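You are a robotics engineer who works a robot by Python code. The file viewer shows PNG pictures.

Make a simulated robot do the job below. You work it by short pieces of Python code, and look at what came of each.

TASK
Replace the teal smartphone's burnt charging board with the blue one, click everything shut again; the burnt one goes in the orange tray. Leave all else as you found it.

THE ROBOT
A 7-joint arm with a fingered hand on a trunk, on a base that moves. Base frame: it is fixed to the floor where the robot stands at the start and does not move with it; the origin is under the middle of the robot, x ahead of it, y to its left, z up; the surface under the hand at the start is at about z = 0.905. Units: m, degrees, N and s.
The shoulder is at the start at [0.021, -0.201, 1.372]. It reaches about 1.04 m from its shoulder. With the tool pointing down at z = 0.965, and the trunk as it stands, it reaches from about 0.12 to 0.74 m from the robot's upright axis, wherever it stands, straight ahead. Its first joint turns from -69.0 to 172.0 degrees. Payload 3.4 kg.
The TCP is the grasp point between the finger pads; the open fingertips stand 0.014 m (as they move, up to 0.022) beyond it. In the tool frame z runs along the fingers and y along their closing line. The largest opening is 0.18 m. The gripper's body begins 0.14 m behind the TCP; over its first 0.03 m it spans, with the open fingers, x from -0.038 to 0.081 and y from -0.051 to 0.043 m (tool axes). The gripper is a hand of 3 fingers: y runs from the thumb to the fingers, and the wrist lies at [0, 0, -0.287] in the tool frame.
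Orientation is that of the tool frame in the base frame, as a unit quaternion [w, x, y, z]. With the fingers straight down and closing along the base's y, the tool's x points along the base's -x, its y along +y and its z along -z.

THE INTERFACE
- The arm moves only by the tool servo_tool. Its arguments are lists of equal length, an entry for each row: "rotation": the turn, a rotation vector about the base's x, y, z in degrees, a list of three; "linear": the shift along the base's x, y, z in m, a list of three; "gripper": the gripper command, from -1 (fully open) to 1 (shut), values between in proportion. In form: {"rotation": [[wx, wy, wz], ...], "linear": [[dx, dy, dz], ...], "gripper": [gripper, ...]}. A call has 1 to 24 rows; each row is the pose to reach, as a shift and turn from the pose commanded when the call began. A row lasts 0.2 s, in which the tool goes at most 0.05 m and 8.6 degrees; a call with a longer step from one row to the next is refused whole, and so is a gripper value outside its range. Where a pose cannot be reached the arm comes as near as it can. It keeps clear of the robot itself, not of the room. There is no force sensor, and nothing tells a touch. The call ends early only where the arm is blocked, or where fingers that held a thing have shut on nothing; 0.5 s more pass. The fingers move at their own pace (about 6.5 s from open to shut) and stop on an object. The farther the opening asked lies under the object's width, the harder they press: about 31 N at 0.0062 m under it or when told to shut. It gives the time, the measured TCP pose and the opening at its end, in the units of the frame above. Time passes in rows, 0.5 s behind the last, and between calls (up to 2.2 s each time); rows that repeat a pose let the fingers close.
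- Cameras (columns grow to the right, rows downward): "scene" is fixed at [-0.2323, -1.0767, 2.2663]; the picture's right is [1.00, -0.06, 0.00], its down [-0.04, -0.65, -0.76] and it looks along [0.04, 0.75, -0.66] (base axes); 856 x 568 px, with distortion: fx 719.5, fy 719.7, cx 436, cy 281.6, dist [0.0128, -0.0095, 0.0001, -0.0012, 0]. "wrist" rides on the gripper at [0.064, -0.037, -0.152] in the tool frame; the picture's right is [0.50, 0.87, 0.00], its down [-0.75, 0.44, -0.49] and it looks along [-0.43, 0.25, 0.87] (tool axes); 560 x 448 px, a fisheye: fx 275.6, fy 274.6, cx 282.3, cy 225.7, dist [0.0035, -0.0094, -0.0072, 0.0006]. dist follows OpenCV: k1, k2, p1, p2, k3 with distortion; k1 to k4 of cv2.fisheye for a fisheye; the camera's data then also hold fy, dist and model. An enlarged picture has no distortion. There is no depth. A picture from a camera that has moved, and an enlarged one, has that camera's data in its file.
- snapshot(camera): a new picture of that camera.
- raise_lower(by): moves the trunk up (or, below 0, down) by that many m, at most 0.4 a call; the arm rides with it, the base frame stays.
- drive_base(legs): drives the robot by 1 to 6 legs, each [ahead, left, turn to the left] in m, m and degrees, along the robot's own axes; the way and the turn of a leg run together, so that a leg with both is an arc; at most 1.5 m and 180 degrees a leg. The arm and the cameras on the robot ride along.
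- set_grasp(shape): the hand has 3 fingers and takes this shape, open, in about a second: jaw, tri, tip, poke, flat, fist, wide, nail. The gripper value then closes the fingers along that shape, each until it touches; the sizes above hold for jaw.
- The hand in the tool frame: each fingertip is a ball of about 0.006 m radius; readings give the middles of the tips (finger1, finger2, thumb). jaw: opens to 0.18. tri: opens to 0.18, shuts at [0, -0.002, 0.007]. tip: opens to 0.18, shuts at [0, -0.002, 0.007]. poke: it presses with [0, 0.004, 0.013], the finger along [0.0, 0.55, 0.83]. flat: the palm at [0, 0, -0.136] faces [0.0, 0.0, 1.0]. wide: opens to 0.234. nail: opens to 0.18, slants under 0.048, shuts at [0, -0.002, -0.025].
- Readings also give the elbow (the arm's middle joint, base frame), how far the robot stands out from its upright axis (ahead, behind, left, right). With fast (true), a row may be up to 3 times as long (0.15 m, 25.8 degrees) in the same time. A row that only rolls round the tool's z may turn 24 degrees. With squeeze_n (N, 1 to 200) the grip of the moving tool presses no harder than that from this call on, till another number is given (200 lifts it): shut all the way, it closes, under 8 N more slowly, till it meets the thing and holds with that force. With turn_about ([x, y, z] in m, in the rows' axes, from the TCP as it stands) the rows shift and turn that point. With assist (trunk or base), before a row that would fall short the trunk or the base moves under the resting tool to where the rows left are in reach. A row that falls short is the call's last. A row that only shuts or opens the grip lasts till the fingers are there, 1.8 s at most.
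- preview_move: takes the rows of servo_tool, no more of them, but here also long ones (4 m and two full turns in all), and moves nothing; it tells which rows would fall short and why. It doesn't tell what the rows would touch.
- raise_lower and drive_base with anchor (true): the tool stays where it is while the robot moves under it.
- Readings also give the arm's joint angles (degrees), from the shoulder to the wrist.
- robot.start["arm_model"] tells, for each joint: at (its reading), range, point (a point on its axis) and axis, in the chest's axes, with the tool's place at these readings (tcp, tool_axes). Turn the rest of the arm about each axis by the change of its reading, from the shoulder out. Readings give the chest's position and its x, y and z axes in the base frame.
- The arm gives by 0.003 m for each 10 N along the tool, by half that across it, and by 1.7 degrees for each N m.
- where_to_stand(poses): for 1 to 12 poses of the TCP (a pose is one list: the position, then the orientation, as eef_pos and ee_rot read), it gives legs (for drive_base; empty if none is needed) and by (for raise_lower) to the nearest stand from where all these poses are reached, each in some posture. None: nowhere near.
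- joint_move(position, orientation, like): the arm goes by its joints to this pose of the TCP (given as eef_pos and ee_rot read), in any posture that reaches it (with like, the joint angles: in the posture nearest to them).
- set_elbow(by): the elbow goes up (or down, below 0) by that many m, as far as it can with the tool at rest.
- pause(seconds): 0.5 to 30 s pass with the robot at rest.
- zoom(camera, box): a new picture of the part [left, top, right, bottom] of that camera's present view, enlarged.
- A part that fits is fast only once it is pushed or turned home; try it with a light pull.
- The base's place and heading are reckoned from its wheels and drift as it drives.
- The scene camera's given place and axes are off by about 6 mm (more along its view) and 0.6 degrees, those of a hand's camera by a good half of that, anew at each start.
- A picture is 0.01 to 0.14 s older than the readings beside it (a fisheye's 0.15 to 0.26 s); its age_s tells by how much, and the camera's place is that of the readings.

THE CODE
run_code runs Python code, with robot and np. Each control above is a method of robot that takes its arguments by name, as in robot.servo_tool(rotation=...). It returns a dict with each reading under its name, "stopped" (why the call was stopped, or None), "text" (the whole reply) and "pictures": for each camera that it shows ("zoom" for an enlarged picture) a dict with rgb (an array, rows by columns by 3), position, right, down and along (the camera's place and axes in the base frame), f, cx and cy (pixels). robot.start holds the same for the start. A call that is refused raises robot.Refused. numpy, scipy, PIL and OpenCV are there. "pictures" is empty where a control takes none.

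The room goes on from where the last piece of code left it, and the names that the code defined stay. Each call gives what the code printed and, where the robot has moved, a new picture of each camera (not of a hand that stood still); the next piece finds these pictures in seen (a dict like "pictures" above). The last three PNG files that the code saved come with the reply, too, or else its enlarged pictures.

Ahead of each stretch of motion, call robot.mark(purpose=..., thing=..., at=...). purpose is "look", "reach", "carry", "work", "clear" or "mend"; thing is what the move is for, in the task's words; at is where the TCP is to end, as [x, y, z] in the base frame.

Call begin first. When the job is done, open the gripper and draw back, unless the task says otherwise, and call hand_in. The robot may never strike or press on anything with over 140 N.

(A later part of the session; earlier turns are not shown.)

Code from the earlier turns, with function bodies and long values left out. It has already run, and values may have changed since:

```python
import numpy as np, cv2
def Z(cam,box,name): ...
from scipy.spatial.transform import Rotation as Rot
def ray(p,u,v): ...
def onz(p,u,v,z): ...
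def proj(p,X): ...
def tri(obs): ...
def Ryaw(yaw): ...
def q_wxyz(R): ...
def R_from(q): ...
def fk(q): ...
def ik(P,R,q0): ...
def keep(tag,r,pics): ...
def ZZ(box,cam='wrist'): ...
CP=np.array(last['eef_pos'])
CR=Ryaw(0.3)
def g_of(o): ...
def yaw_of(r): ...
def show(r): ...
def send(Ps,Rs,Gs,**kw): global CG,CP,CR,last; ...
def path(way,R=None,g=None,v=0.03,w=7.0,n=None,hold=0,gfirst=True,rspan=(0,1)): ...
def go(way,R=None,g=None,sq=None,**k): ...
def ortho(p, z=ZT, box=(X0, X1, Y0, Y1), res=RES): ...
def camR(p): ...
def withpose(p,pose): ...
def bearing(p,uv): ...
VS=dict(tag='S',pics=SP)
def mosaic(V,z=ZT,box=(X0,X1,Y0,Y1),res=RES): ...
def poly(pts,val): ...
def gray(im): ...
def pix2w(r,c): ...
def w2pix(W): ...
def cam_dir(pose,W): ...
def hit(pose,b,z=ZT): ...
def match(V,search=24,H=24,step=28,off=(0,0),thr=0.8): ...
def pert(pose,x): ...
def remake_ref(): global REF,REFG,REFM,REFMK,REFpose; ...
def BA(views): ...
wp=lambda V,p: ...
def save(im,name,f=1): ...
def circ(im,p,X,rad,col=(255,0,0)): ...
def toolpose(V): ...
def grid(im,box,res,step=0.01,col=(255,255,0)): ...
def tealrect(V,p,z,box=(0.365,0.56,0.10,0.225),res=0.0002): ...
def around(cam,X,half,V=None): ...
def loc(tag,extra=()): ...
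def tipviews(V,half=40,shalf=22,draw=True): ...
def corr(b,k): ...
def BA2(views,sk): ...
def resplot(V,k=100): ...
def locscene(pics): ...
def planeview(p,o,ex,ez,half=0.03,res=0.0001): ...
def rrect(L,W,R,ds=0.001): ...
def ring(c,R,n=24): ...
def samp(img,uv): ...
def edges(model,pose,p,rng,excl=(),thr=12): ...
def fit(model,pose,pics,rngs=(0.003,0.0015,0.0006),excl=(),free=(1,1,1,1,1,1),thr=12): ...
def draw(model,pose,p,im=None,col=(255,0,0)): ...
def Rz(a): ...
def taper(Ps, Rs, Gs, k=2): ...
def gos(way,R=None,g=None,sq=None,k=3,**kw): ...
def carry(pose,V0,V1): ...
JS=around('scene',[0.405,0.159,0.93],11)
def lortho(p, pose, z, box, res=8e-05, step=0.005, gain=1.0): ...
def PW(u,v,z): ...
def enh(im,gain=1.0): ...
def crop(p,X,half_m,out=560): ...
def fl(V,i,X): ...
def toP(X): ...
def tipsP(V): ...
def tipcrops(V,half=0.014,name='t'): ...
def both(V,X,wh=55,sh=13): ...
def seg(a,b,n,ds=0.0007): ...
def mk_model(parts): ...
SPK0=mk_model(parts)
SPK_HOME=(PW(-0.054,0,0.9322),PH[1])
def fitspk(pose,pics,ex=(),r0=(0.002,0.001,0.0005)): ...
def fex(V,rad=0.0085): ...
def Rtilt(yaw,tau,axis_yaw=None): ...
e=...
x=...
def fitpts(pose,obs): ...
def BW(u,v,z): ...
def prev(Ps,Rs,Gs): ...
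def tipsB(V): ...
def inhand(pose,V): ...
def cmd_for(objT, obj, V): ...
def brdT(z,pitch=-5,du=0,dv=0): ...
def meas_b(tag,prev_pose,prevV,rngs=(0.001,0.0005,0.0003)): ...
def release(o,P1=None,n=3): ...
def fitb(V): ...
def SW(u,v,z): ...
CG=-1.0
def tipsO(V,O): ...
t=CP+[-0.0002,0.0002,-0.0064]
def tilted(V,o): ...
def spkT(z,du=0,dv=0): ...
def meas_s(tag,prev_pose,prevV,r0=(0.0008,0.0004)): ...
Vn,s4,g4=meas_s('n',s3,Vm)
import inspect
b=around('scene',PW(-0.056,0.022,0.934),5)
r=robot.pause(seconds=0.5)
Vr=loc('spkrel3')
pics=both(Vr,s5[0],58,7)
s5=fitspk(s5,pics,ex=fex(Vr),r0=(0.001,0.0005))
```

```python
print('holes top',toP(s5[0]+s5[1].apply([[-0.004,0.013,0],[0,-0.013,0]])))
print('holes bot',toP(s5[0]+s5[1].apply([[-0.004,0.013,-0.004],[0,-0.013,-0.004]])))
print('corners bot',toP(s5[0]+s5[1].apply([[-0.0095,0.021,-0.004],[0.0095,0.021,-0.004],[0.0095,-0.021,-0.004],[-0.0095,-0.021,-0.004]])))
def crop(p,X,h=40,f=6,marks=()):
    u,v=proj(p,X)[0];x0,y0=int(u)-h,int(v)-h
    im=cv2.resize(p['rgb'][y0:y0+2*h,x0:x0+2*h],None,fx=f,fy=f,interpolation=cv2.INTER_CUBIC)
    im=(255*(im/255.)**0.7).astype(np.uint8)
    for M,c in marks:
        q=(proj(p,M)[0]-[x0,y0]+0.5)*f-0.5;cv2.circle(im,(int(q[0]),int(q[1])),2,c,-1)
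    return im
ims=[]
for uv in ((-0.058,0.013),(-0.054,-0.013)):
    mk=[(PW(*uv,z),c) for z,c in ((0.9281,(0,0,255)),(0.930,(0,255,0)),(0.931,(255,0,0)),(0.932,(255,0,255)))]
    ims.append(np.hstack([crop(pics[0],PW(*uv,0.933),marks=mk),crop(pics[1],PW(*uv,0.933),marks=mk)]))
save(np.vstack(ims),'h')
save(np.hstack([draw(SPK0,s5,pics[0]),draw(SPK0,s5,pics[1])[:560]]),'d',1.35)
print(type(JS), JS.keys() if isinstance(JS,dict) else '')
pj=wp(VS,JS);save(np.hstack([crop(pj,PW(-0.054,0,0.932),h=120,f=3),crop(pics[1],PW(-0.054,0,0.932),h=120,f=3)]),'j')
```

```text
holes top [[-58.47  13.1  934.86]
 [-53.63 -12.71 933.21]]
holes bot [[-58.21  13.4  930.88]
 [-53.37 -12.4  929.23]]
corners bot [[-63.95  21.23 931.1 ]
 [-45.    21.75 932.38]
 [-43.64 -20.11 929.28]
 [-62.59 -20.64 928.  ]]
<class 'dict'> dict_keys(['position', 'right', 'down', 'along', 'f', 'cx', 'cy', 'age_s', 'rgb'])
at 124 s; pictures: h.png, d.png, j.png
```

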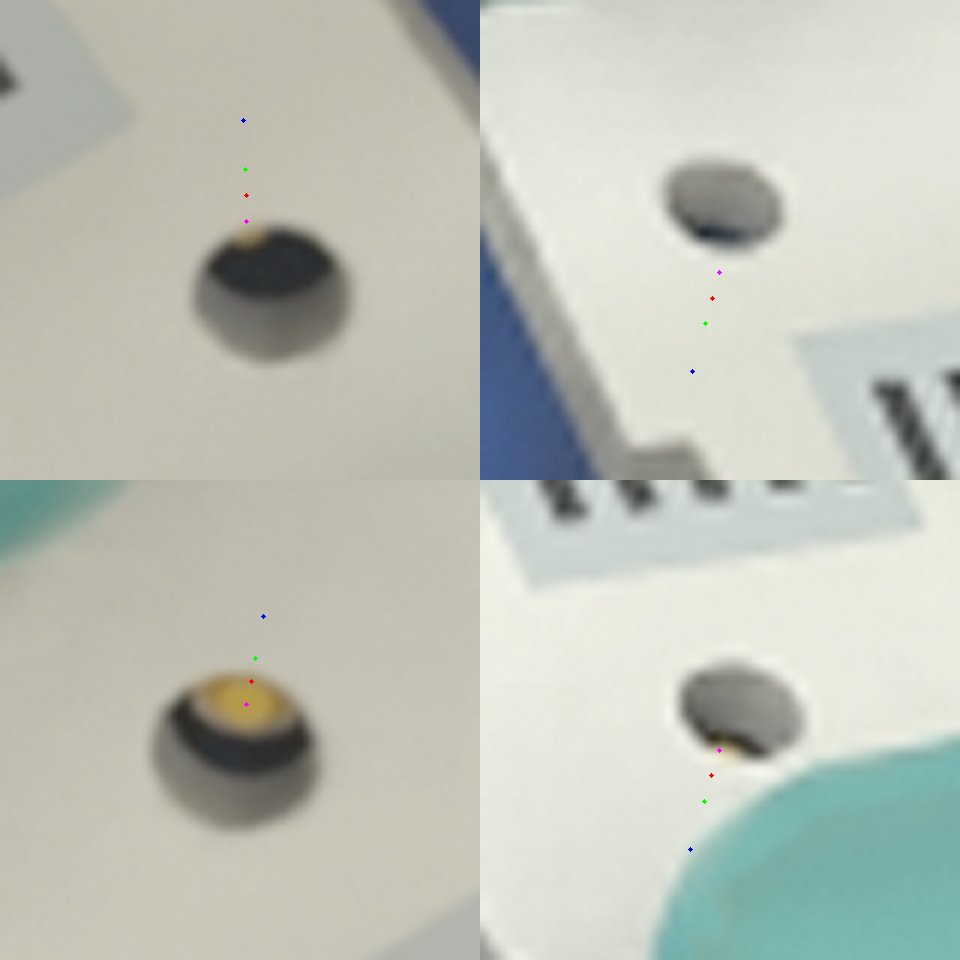

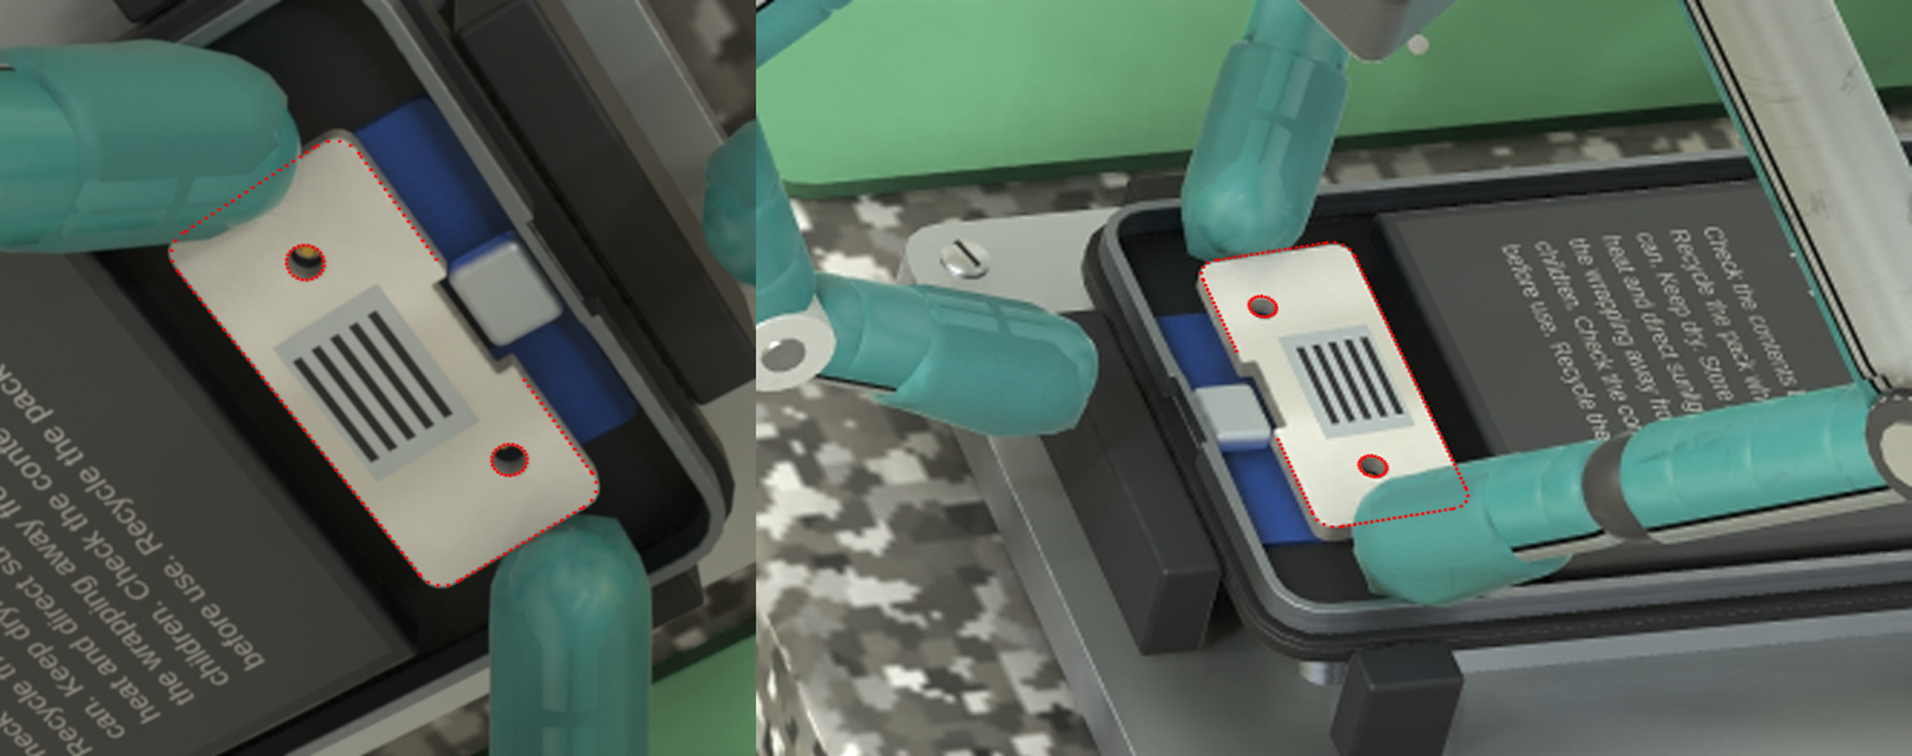

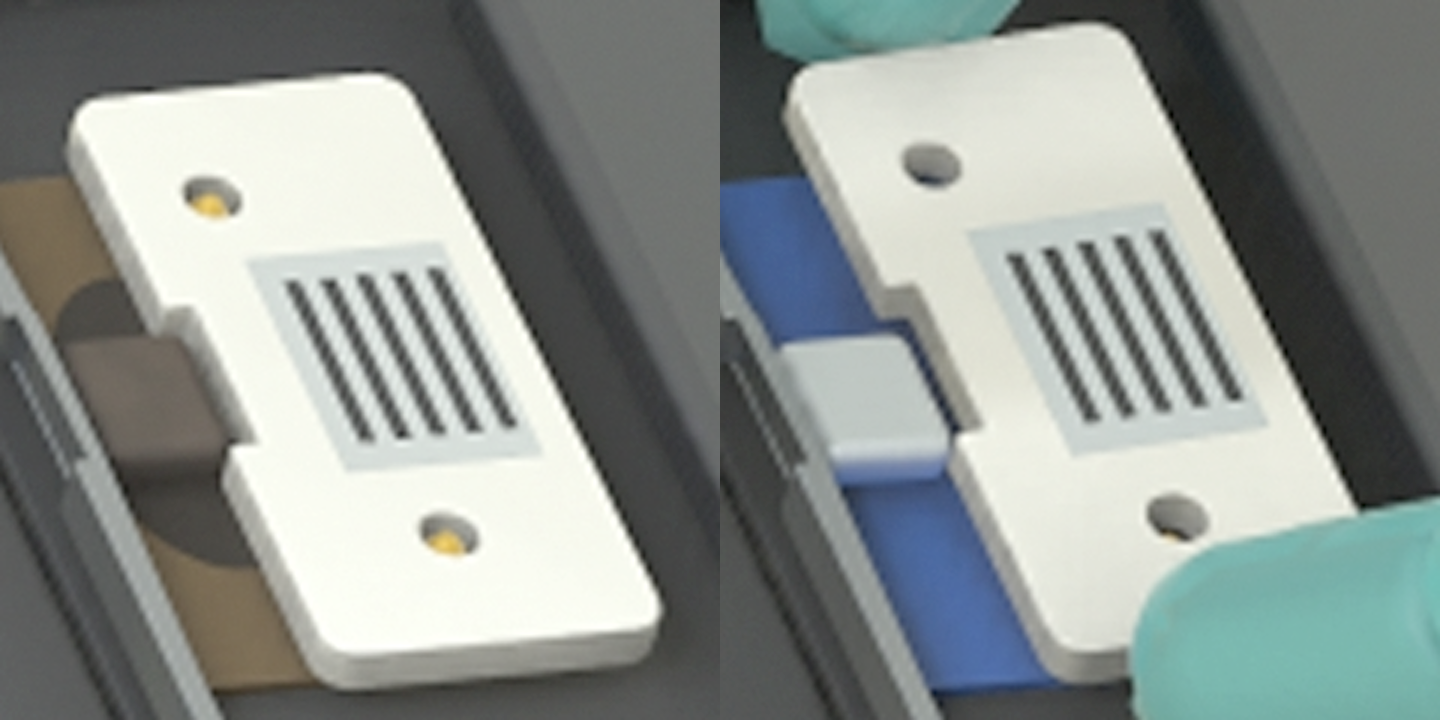

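```python
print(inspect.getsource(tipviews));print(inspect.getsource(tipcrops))
Vr=loc('spkrel4');pics=both(Vr,s5[0],58,7)
s6=fitspk(s5,pics,ex=fex(Vr),r0=(0.001,0.0005));print(toP(s6[0]))
for k in (0,1):
    q=fitspk(s6,[pics[k]],ex=fex(Vr),r0=(0.0005,));print(k,toP(q[0]),pics[k]['age_s'])
X=PW(-0.057,0.024,0.934)
a=wp(Vr,around('wrist',X,40,Vr));b=pics[1]
T=[Vr['tool'][0]+Vr['tool'][1].apply(t) for t in Vr['tips']]
mk=[(T[1],(255,0,0))]
save(np.hstack([crop(a,X,h=150,f=3,marks=mk),crop(b,X,h=150,f=3,marks=mk)]),'h')
tipcrops(Vr)
```

```text
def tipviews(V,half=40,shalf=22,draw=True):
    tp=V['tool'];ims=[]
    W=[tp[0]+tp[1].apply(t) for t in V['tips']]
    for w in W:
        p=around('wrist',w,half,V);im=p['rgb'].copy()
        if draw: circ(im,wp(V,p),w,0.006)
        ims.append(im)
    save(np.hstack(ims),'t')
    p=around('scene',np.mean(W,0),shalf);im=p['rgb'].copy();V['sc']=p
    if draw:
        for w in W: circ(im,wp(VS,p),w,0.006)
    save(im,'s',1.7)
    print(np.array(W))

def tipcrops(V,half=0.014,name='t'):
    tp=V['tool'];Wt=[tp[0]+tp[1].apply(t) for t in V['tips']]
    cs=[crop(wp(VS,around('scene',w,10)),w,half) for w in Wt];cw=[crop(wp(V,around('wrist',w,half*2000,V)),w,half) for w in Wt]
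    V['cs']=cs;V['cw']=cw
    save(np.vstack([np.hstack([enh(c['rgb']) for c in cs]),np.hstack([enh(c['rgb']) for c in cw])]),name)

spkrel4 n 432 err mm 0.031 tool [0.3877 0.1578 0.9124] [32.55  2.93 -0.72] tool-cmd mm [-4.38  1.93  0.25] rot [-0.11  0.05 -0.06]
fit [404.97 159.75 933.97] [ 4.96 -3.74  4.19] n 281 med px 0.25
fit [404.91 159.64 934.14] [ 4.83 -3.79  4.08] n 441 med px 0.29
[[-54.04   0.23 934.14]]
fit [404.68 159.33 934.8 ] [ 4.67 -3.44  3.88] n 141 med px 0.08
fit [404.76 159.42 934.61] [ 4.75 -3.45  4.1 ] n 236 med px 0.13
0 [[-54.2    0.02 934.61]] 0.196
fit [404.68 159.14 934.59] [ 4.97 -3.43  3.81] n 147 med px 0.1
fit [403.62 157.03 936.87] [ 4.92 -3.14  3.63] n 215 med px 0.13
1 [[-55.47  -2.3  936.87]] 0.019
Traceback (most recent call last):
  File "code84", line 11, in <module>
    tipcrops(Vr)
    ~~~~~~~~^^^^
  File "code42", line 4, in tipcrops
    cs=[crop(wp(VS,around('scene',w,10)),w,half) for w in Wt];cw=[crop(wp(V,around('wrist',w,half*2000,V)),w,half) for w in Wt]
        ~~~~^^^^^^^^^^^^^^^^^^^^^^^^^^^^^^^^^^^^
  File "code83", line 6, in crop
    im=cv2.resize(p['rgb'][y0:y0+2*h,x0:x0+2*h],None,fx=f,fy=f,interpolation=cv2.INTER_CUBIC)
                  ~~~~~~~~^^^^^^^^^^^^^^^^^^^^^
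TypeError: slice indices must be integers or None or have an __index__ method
at 124 s; pictures: s.png, h.png
```

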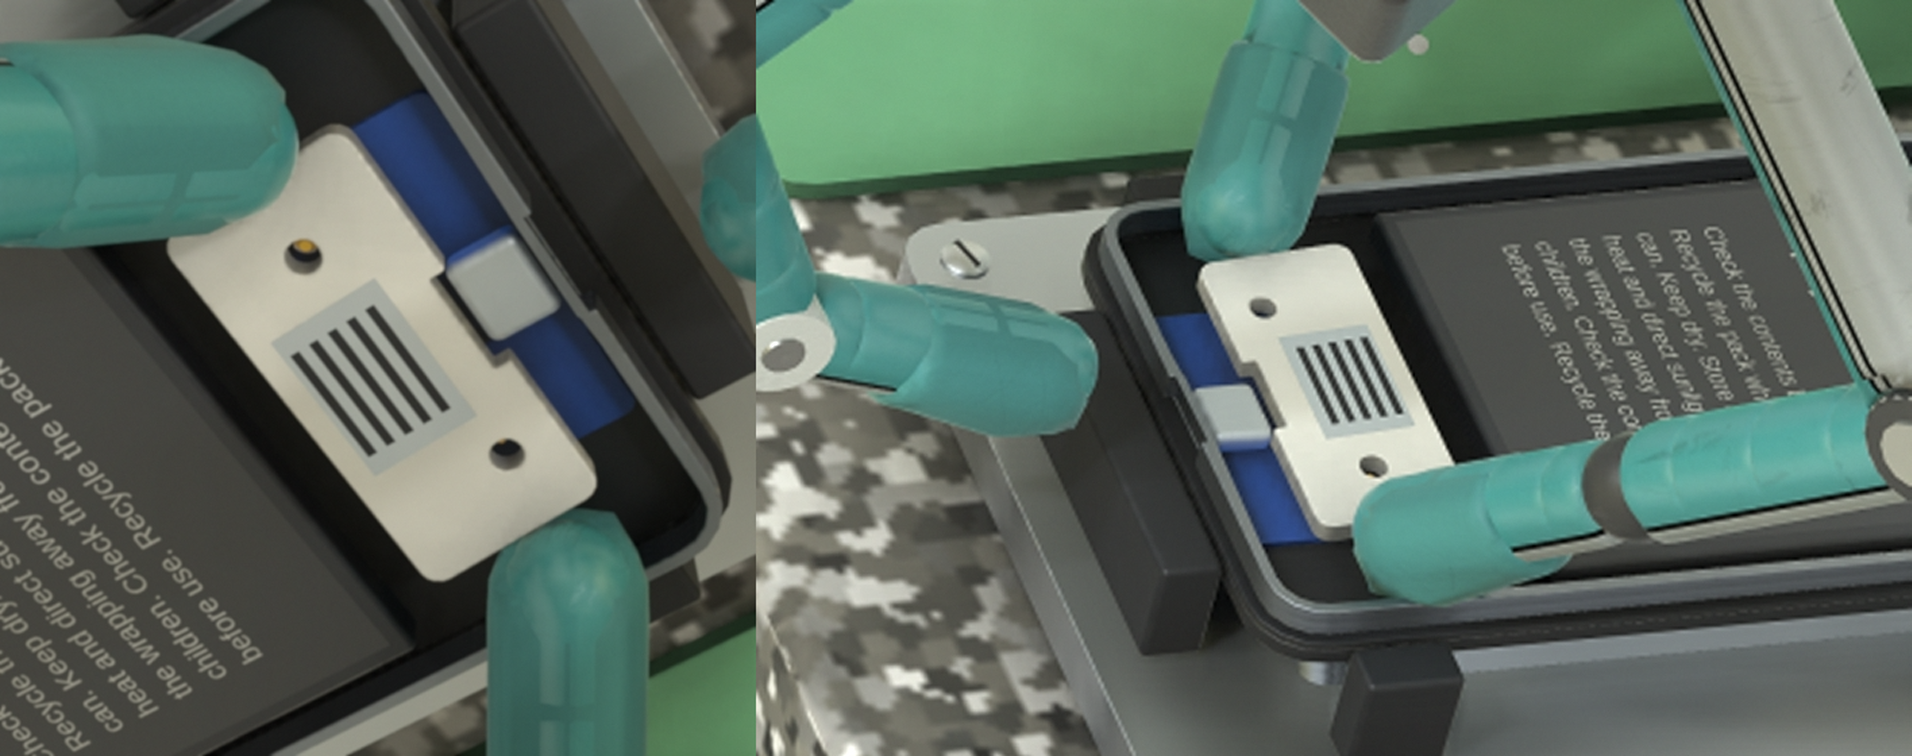

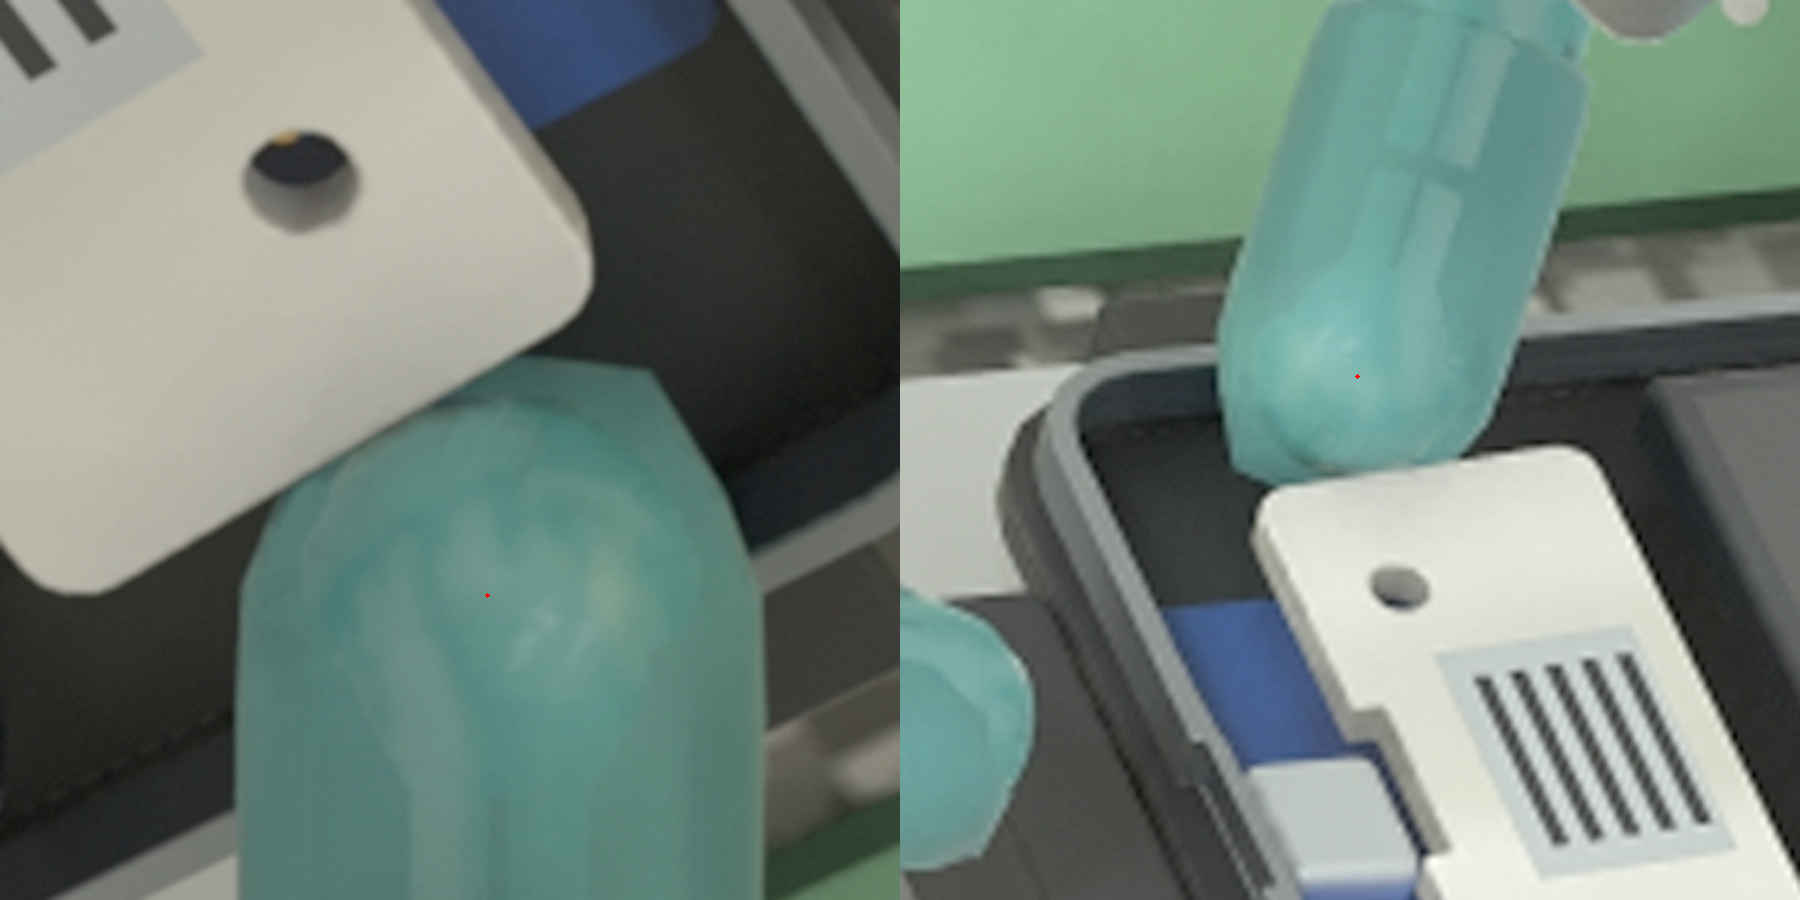

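```python
import linecache,re
crop2=crop
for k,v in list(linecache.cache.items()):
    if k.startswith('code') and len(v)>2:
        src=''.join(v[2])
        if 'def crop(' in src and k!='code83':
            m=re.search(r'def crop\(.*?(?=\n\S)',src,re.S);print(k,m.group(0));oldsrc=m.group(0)
exec(oldsrc)
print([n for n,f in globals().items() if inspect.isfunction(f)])
def rayp(p,uv):
    d=np.array(p['along'])+np.array(p['right'])*(uv[0]-p['cx'])/p['f']+np.array(p['down'])*(uv[1]-p['cy'])/p['f'];return np.array(p['position']),d/np.linalg.norm(d)
def tri2(obs):
    A=np.zeros((3,3));bb=np.zeros(3)
    for p,uv in obs:
        o,d=rayp(p,uv);M=np.eye(3)-np.outer(d,d);A+=M;bb+=M@o
    x=np.linalg.solve(A,bb);return x,[np.round(proj(p,x)[0]-uv,1) for p,uv in obs]
def uncrop(p,X,xy,h=150,f=3):
    u,v=proj(p,X)[0];return (np.array(xy)+0.5)/f-0.5+[int(u)-h,int(v)-h]
x,e=tri2([(a,uncrop(a,X,(655,372))),(b,uncrop(b,X,(1232-900,468)))]);print(toP(x),e)
t=np.array([np.cos(np.radians(62.5-90)),np.sin(np.radians(62.5-90)),0])
print([toP(x+t*w) for w in (0.006,0.007,0.008,0.009)])
tipcrops(Vr)
```

```text
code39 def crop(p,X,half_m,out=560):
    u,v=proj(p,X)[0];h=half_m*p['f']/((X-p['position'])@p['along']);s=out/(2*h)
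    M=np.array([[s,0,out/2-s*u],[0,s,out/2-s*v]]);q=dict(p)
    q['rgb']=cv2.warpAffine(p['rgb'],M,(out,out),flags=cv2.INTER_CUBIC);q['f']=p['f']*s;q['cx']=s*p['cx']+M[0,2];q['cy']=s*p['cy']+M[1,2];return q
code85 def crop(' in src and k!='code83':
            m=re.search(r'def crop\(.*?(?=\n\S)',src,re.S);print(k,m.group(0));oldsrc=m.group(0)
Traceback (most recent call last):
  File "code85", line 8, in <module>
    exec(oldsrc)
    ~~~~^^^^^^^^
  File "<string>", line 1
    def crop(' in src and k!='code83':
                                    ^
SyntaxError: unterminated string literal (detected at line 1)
at 124 s; pictures: none, as the robot has not moved
```

```python
def crop(p,X,half_m,out=560):
    u,v=proj(p,X)[0];h=half_m*p['f']/((X-p['position'])@p['along']);s=out/(2*h)
    M=np.array([[s,0,out/2-s*u],[0,s,out/2-s*v]]);q=dict(p)
    q['rgb']=cv2.warpAffine(p['rgb'],M,(out,out),flags=cv2.INTER_CUBIC);q['f']=p['f']*s;q['cx']=s*p['cx']+M[0,2];q['cy']=s*p['cy']+M[1,2];return q
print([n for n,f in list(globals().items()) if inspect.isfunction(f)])
def rayp(p,uv):
    d=np.array(p['along'])+np.array(p['right'])*(uv[0]-p['cx'])/p['f']+np.array(p['down'])*(uv[1]-p['cy'])/p['f'];return np.array(p['position']),d/np.linalg.norm(d)
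def tri2(obs):
    A=np.zeros((3,3));bb=np.zeros(3)
    for p,uv in obs:
        o,d=rayp(p,uv);M=np.eye(3)-np.outer(d,d);A+=M;bb+=M@o
    x=np.linalg.solve(A,bb);return x,[np.round(proj(p,x)[0]-uv,1) for p,uv in obs]
def uncrop(p,X,xy,h=150,f=3):
    u,v=proj(p,X)[0];return (np.array(xy)+0.5)/f-0.5+[int(u)-h,int(v)-h]
x,e=tri2([(a,uncrop(a,X,(655,372))),(b,uncrop(b,X,(1232-900,468)))]);print(toP(x),e)
t=np.array([np.cos(np.radians(62.5-90)),np.sin(np.radians(62.5-90)),0])
print([toP(x+t*w) for w in (0.006,0.007,0.008,0.009)])
tipcrops(Vr)
```

```text
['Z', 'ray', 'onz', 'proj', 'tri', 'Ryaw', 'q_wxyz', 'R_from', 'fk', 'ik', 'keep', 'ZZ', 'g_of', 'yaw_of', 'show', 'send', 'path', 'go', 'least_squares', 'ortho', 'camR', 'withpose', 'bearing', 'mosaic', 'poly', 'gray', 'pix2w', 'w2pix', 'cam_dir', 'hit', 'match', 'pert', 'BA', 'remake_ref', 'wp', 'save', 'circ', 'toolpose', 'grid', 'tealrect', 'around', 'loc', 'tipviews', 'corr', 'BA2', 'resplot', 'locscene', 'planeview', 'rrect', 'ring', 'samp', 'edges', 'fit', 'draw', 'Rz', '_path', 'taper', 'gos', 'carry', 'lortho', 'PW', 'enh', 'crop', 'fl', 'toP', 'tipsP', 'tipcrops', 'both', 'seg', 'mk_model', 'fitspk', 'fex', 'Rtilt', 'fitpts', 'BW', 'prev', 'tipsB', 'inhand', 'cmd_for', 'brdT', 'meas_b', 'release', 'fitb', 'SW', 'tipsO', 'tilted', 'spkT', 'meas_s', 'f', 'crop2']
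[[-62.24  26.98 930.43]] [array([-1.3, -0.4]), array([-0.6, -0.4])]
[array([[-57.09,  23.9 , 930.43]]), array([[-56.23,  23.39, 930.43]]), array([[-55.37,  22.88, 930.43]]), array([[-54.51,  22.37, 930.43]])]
at 124 s; pictures: t.png
```

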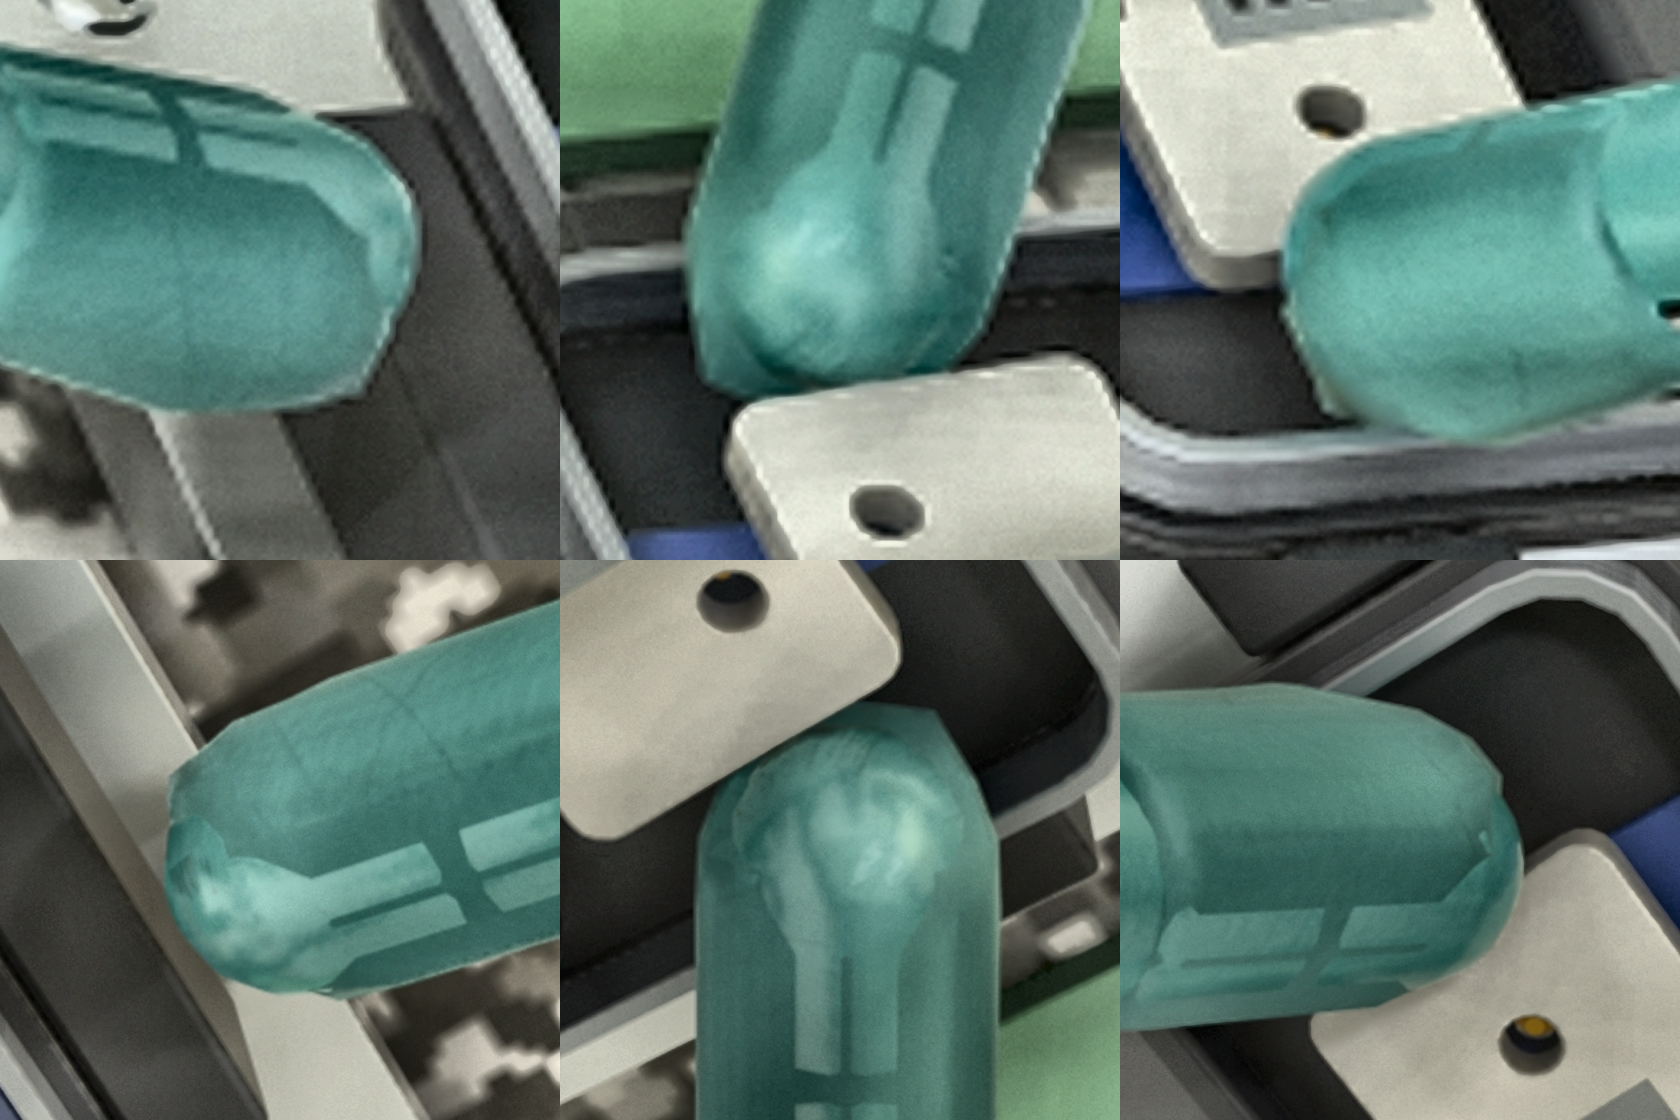

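```python
c=Vr['cs'][2]
for uv in ((163,310),(205,412)):
    o,d=rayp(c,uv)
    print([toP(o+d*(z-o[2])/d[2]) for z in (0.9295,0.930,0.9305)])
print('corners bot',toP(s6[0]+s6[1].apply([[-0.0,0.021,-0.0026],[0,-0.021,-0.0026],[0,0.021,0],[0,-0.021,0]])))
im=c['rgb'].copy()
for dz in (0,-0.0026,-0.004):
    im=draw((SPK0[0]+[0,0,dz],),s6,c,im)
save(im,'d',1.6)
```

```text
[array([[-58.79, -22.33, 929.5 ]]), array([[-59.05, -22.77, 930.  ]]), array([[-59.31, -23.21, 930.5 ]])]
[array([[-59.13, -29.3 , 929.5 ]]), array([[-59.39, -29.74, 930.  ]]), array([[-59.65, -30.18, 930.5 ]])]
corners bot [[-54.53  21.36 933.04]
 [-53.21 -20.51 930.06]
 [-54.7   21.17 935.63]
 [-53.38 -20.7  932.65]]
at 124 s; pictures: d.png
```

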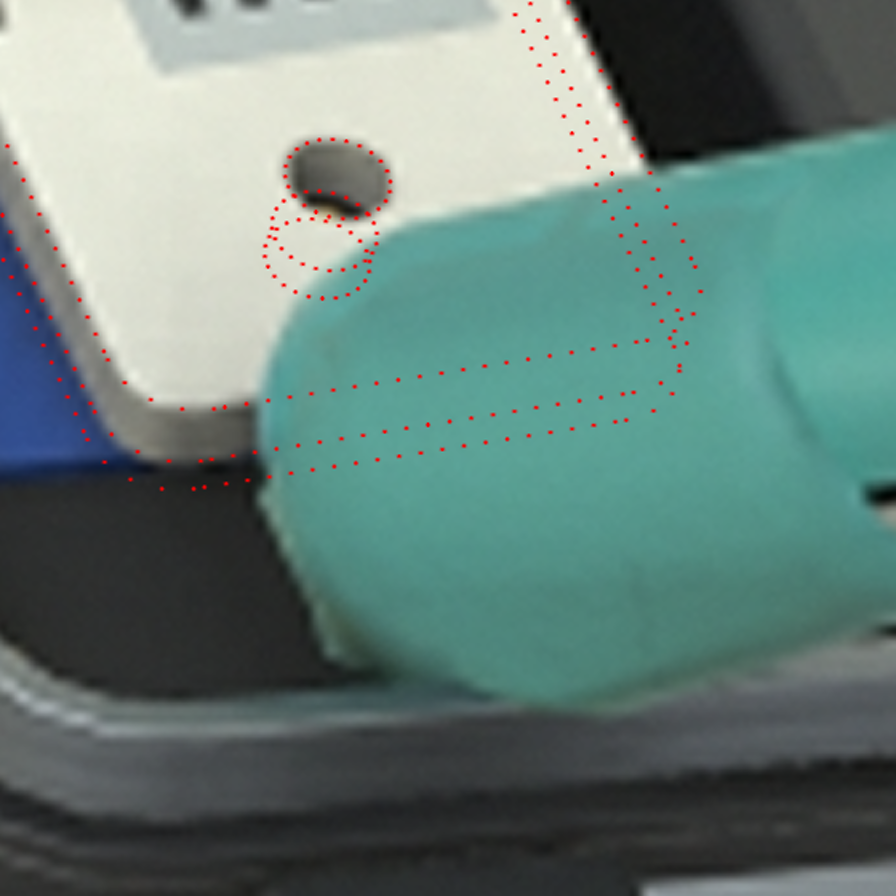

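```python
OFF=np.array([0.0042,-0.0020,0.0003])
Rp=Rtilt(42.2,3);op=0.034;rr=(op+0.012)/2
def press_cmd(znail):
    mid=PW(-0.0581,-0.0003,znail+0.0062)
    return mid-Rp.apply([-0.433*rr,-0.25*rr,-0.025])+OFF
Ph=press_cmd(0.9405);print(CP,Ph)
robot.mark(purpose='reach',thing='speaker, over its dowels',at=[float(x) for x in Ph])
P0=CP.copy();g0=CG
up=[P0+[0,0.0005,dz] for dz in (0.0008,0.0025,0.005,0.0075,0.009)]
rv=(Rp*CR.inv()).as_rotvec()
fr=[0.15,0.45,0.75,0.93,0.99,1,1]
Ps=up+[up[-1]+(Ph-up[-1])*f for f in fr];Rs=[CR]*5+[Rot.from_rotvec(rv*f)*CR for f in fr];Gs=[g0]*5+[g_of(op)]*len(fr)
send(Ps,Rs,Gs,squeeze_n=20)
Vp=loc('spkhover');pics=both(Vp,s6[0],58,7)
s7=fitspk(s6,pics,ex=fex(Vp),r0=(0.002,0.001,0.0005));print(toP(s7[0]),tipsP(Vp))
```

```text
[0.392  0.1559 0.9122] [0.3926 0.1542 0.9226]
t 126.5 stopped None pos [0.3904, 0.1562, 0.9228] cmd [0.3926 0.1542 0.9226] ypr [42.1   3.13 -0.47] open 0.034 
 tips [[0.0198, 0.0116, -0.0257], [-0.02, 0.0111, -0.0242], [-0.0004, -0.0233, -0.0245]] 
 q [-33.4, 118.5, 16.6, 116.3, -76.1, 63.7, 83.5]
spkhover n 427 err mm 0.033 tool [0.3885 0.1569 0.9223] [41.73  3.06 -0.78] tool-cmd mm [-4.13  2.77 -0.32] rot [-0.17  0.12 -0.49]
fit [405.01 159.78 933.22] [ 5.13 -0.22  0.35] n 263 med px 0.33
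fit [404.97 159.59 933.41] [ 5.18 -0.24  0.33] n 361 med px 0.23
[[-53.98   0.18 933.41]] [[-91.92  -4.44 949.24]
 [-60.55  19.87 945.78]
 [-54.52 -19.26 946.17]]
at 127 s; pictures: scene, wrist, s.png
```

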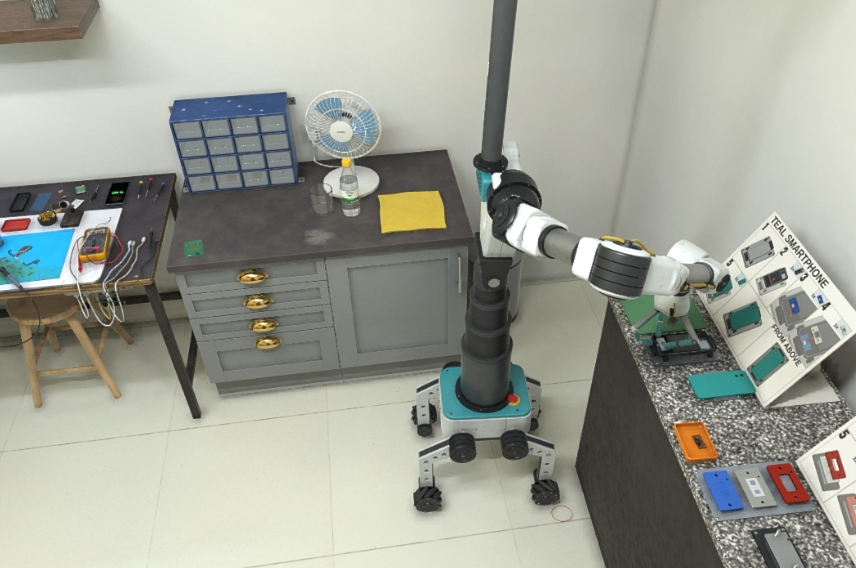

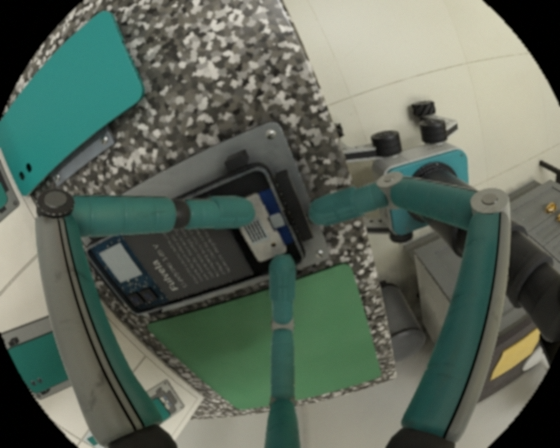

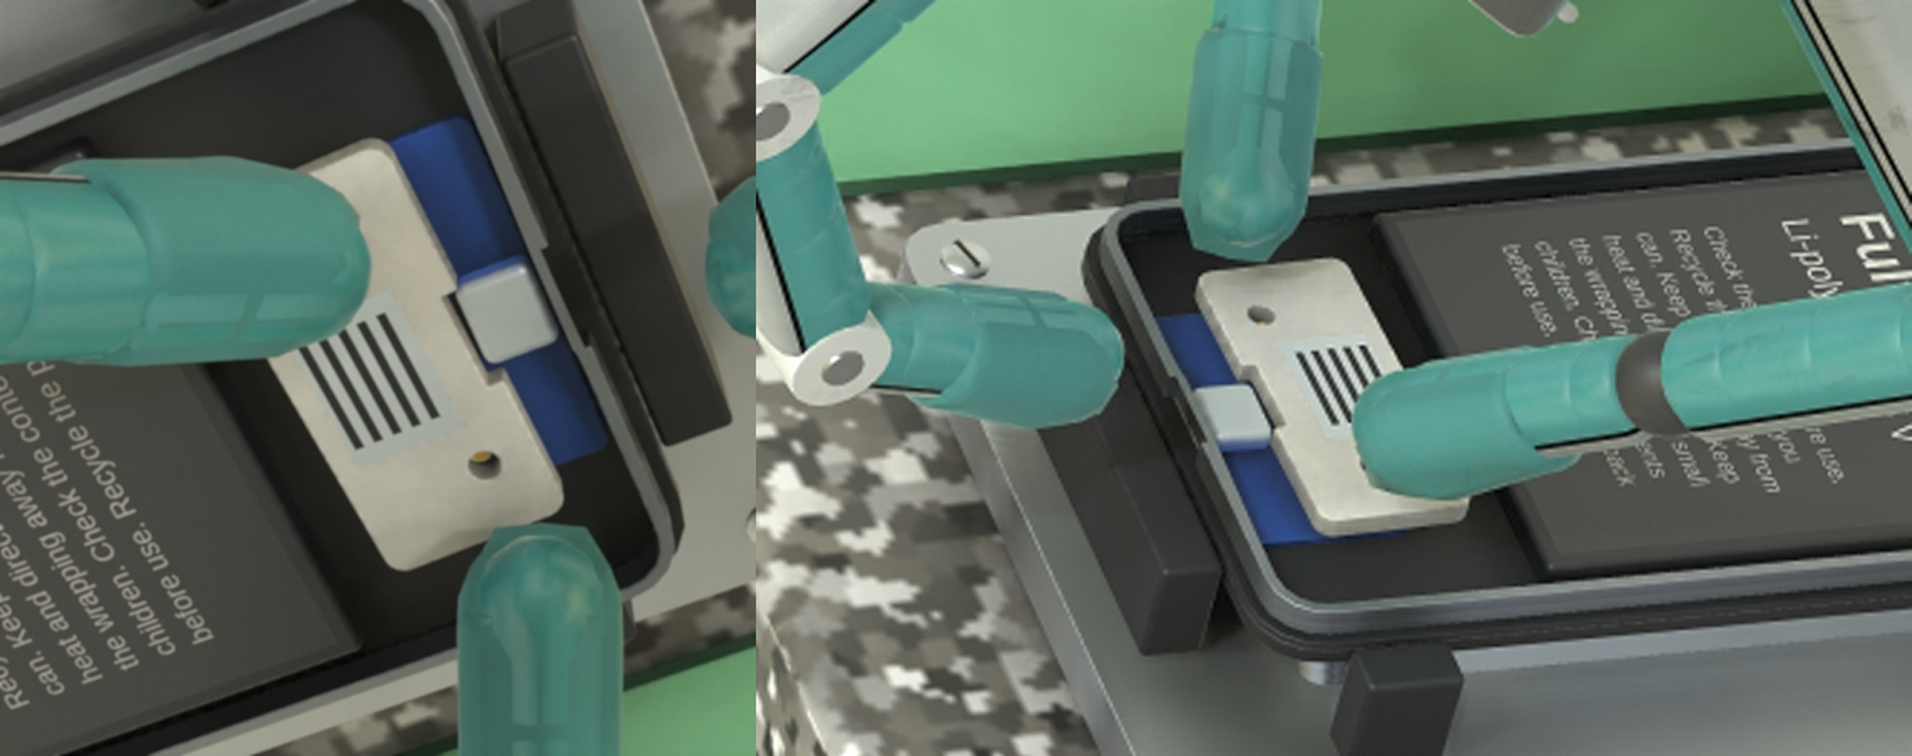

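```python
P0=CP.copy()+[0,-0.0005,0]
zs_=[0.9390,0.9365,0.9340,0.9325,0.9310,0.9295,0.9280,0.9265,0.9255,0.9250,0.9250,0.9250]
Ps=[P0+[0,0,z-0.9405] for z in zs_]
robot.mark(purpose='work',thing='press the speaker home on its dowels',at=[float(x) for x in P0+[0,0,0.9322-0.9405]])
send(Ps,[CR]*len(Ps),[CG]*len(Ps))
Vp=loc('spkpress');pics=both(Vp,s7[0],58,7)
s8=fitspk(s7,pics,ex=fex(Vp),r0=(0.002,0.001,0.0005));print(toP(s8[0]),tipsP(Vp))
```

```text
t 129.6 stopped None pos [0.3924, 0.1543, 0.9141] cmd [0.3926 0.1537 0.9071] ypr [42.22  2.39 -0.8 ] open 0.0335 
 tips [[0.0198, 0.0116, -0.0257], [-0.0195, 0.012, -0.0253], [-0.0006, -0.0218, -0.0254]] 
 q [-34.6, 118.7, 16.5, 116.0, -77.3, 62.1, 83.8]
spkpress n 391 err mm 0.032 tool [0.3901 0.1551 0.9139] [42.02  2.33 -1.02] tool-cmd mm [-2.45  1.4   6.75] rot [-0.39 -0.61 -0.18]
fit [405.05 157.82 933.95] [7.43 7.92 3.62] n 194 med px 0.45
fit [404.95 157.71 934.13] [7.5  8.1  3.68] n 207 med px 0.39
[[-54.11  -1.7  934.13]] [[-90.67  -6.41 940.55]
 [-60.3   18.46 938.51]
 [-53.9  -19.73 938.93]]
at 130 s; pictures: scene, wrist, s.png
```

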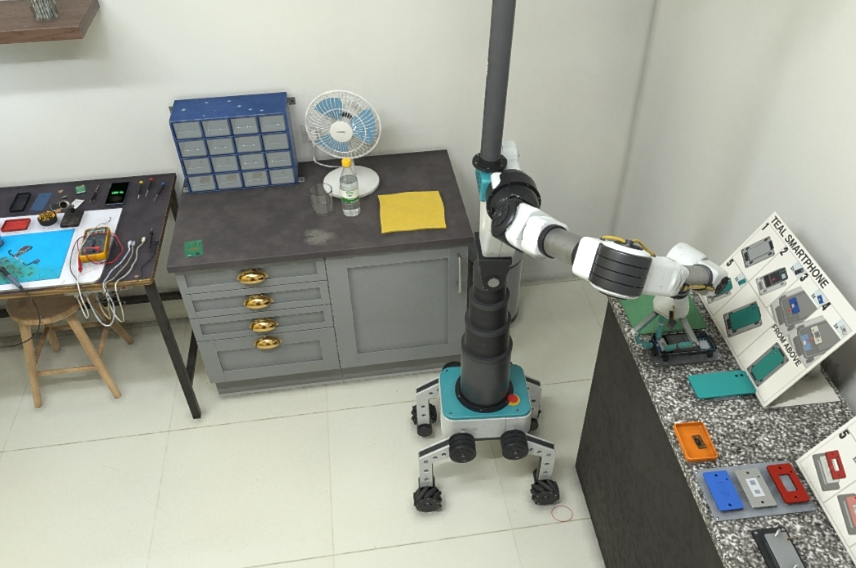

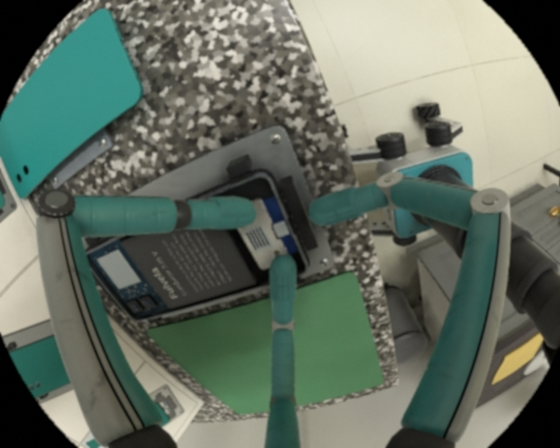

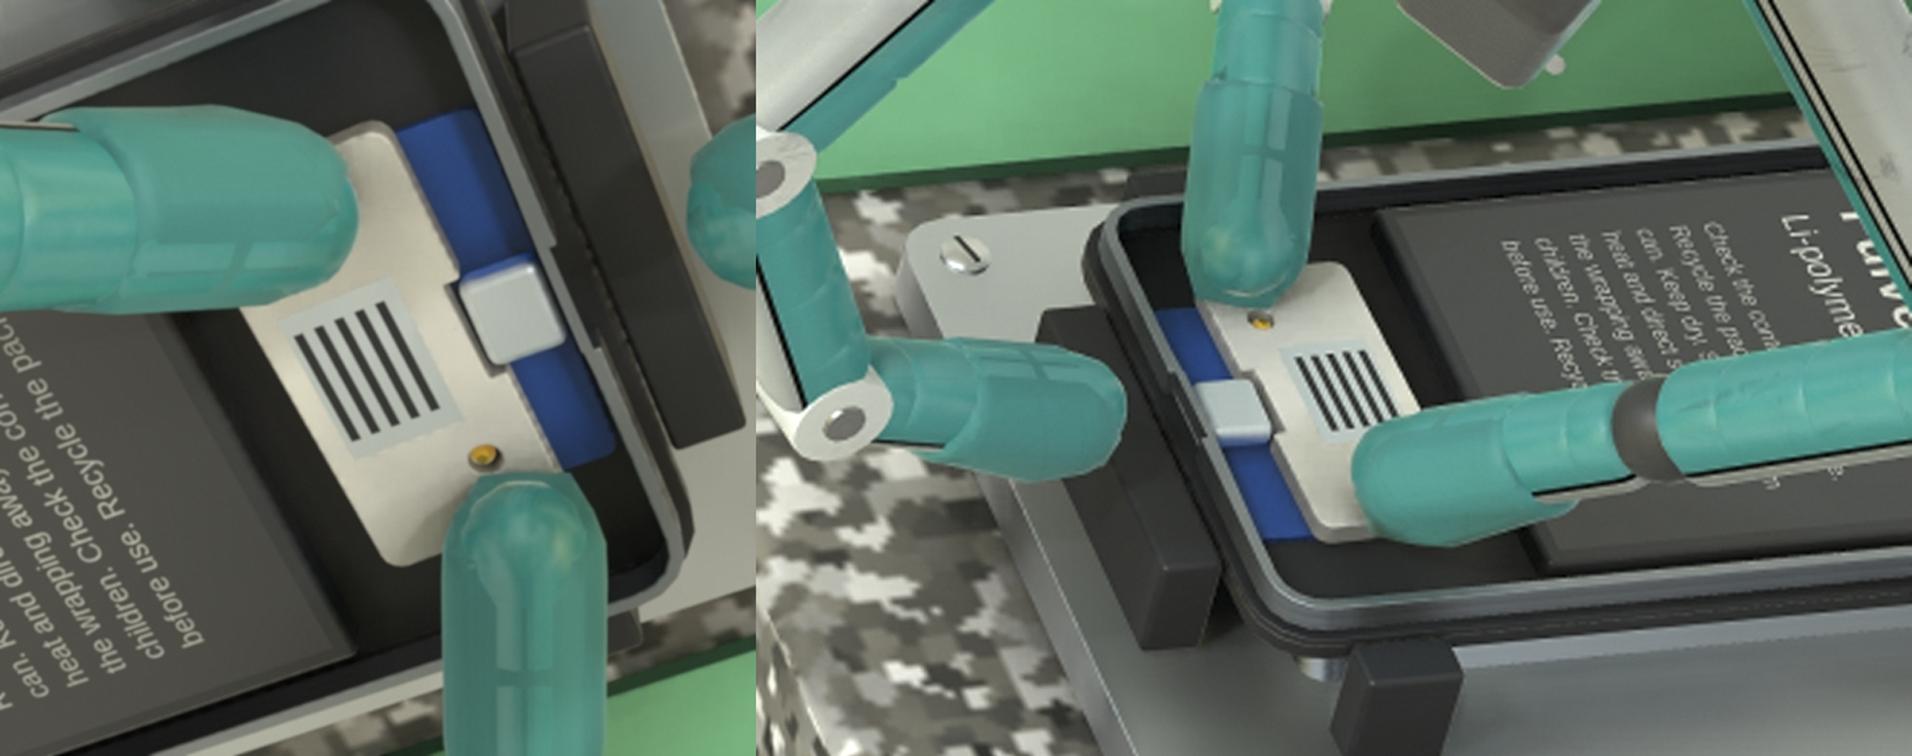

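```python
s8=fitspk(SPK_HOME,pics,ex=fex(Vp),r0=(0.0008,0.0005));print(toP(s8[0]))
tgt=CP+[0,0,0.045]
robot.mark(purpose='clear',thing='speaker',at=[float(x) for x in tgt])
gos([tgt],v=0.014)
Vp=loc('spkafter');pics=both(Vp,s7[0],50,7)
s9=fitspk(s8,pics,ex=fex(Vp),r0=(0.0008,0.0005));print(toP(s9[0]))
pj=wp(VS,JS);save(np.hstack([crop(pj,PW(-0.054,0,0.932),0.028,720)['rgb'],crop(pics[1],PW(-0.054,0,0.932),0.028,720)['rgb']]),'j')
```

```text
fit [405.07 159.37 931.99] [ 5.3  -0.32  1.11] n 204 med px 0.14
fit [405.   159.2  932.19] [ 5.22 -0.42  1.  ] n 356 med px 0.21
[[-53.97  -0.22 932.19]]
t 131.3 stopped None pos [0.3891, 0.1556, 0.9518] cmd [0.3926 0.1537 0.9521] ypr [42.21  2.99 -0.54] open 0.0343 
 tips [[0.0198, 0.0116, -0.0257], [-0.0202, 0.0129, -0.0239], [0.0003, -0.0238, -0.0248]] 
 q [-29.4, 117.5, 17.1, 116.5, -74.3, 67.8, 82.5]
spkafter n 535 err mm 0.049 tool [0.3883 0.1561 0.9512] [42.05  3.06 -0.73] tool-cmd mm [-4.27  2.39 -0.91] rot [-0.11  0.13 -0.16]
fit [405.1  159.44 931.96] [ 5.22 -0.25  0.24] n 358 med px 0.22
fit [405.02 159.36 932.13] [ 5.12 -0.41  0.13] n 445 med px 0.25
[[-53.94  -0.05 932.13]]
at 131 s; pictures: scene, wrist, s.png, j.png
```

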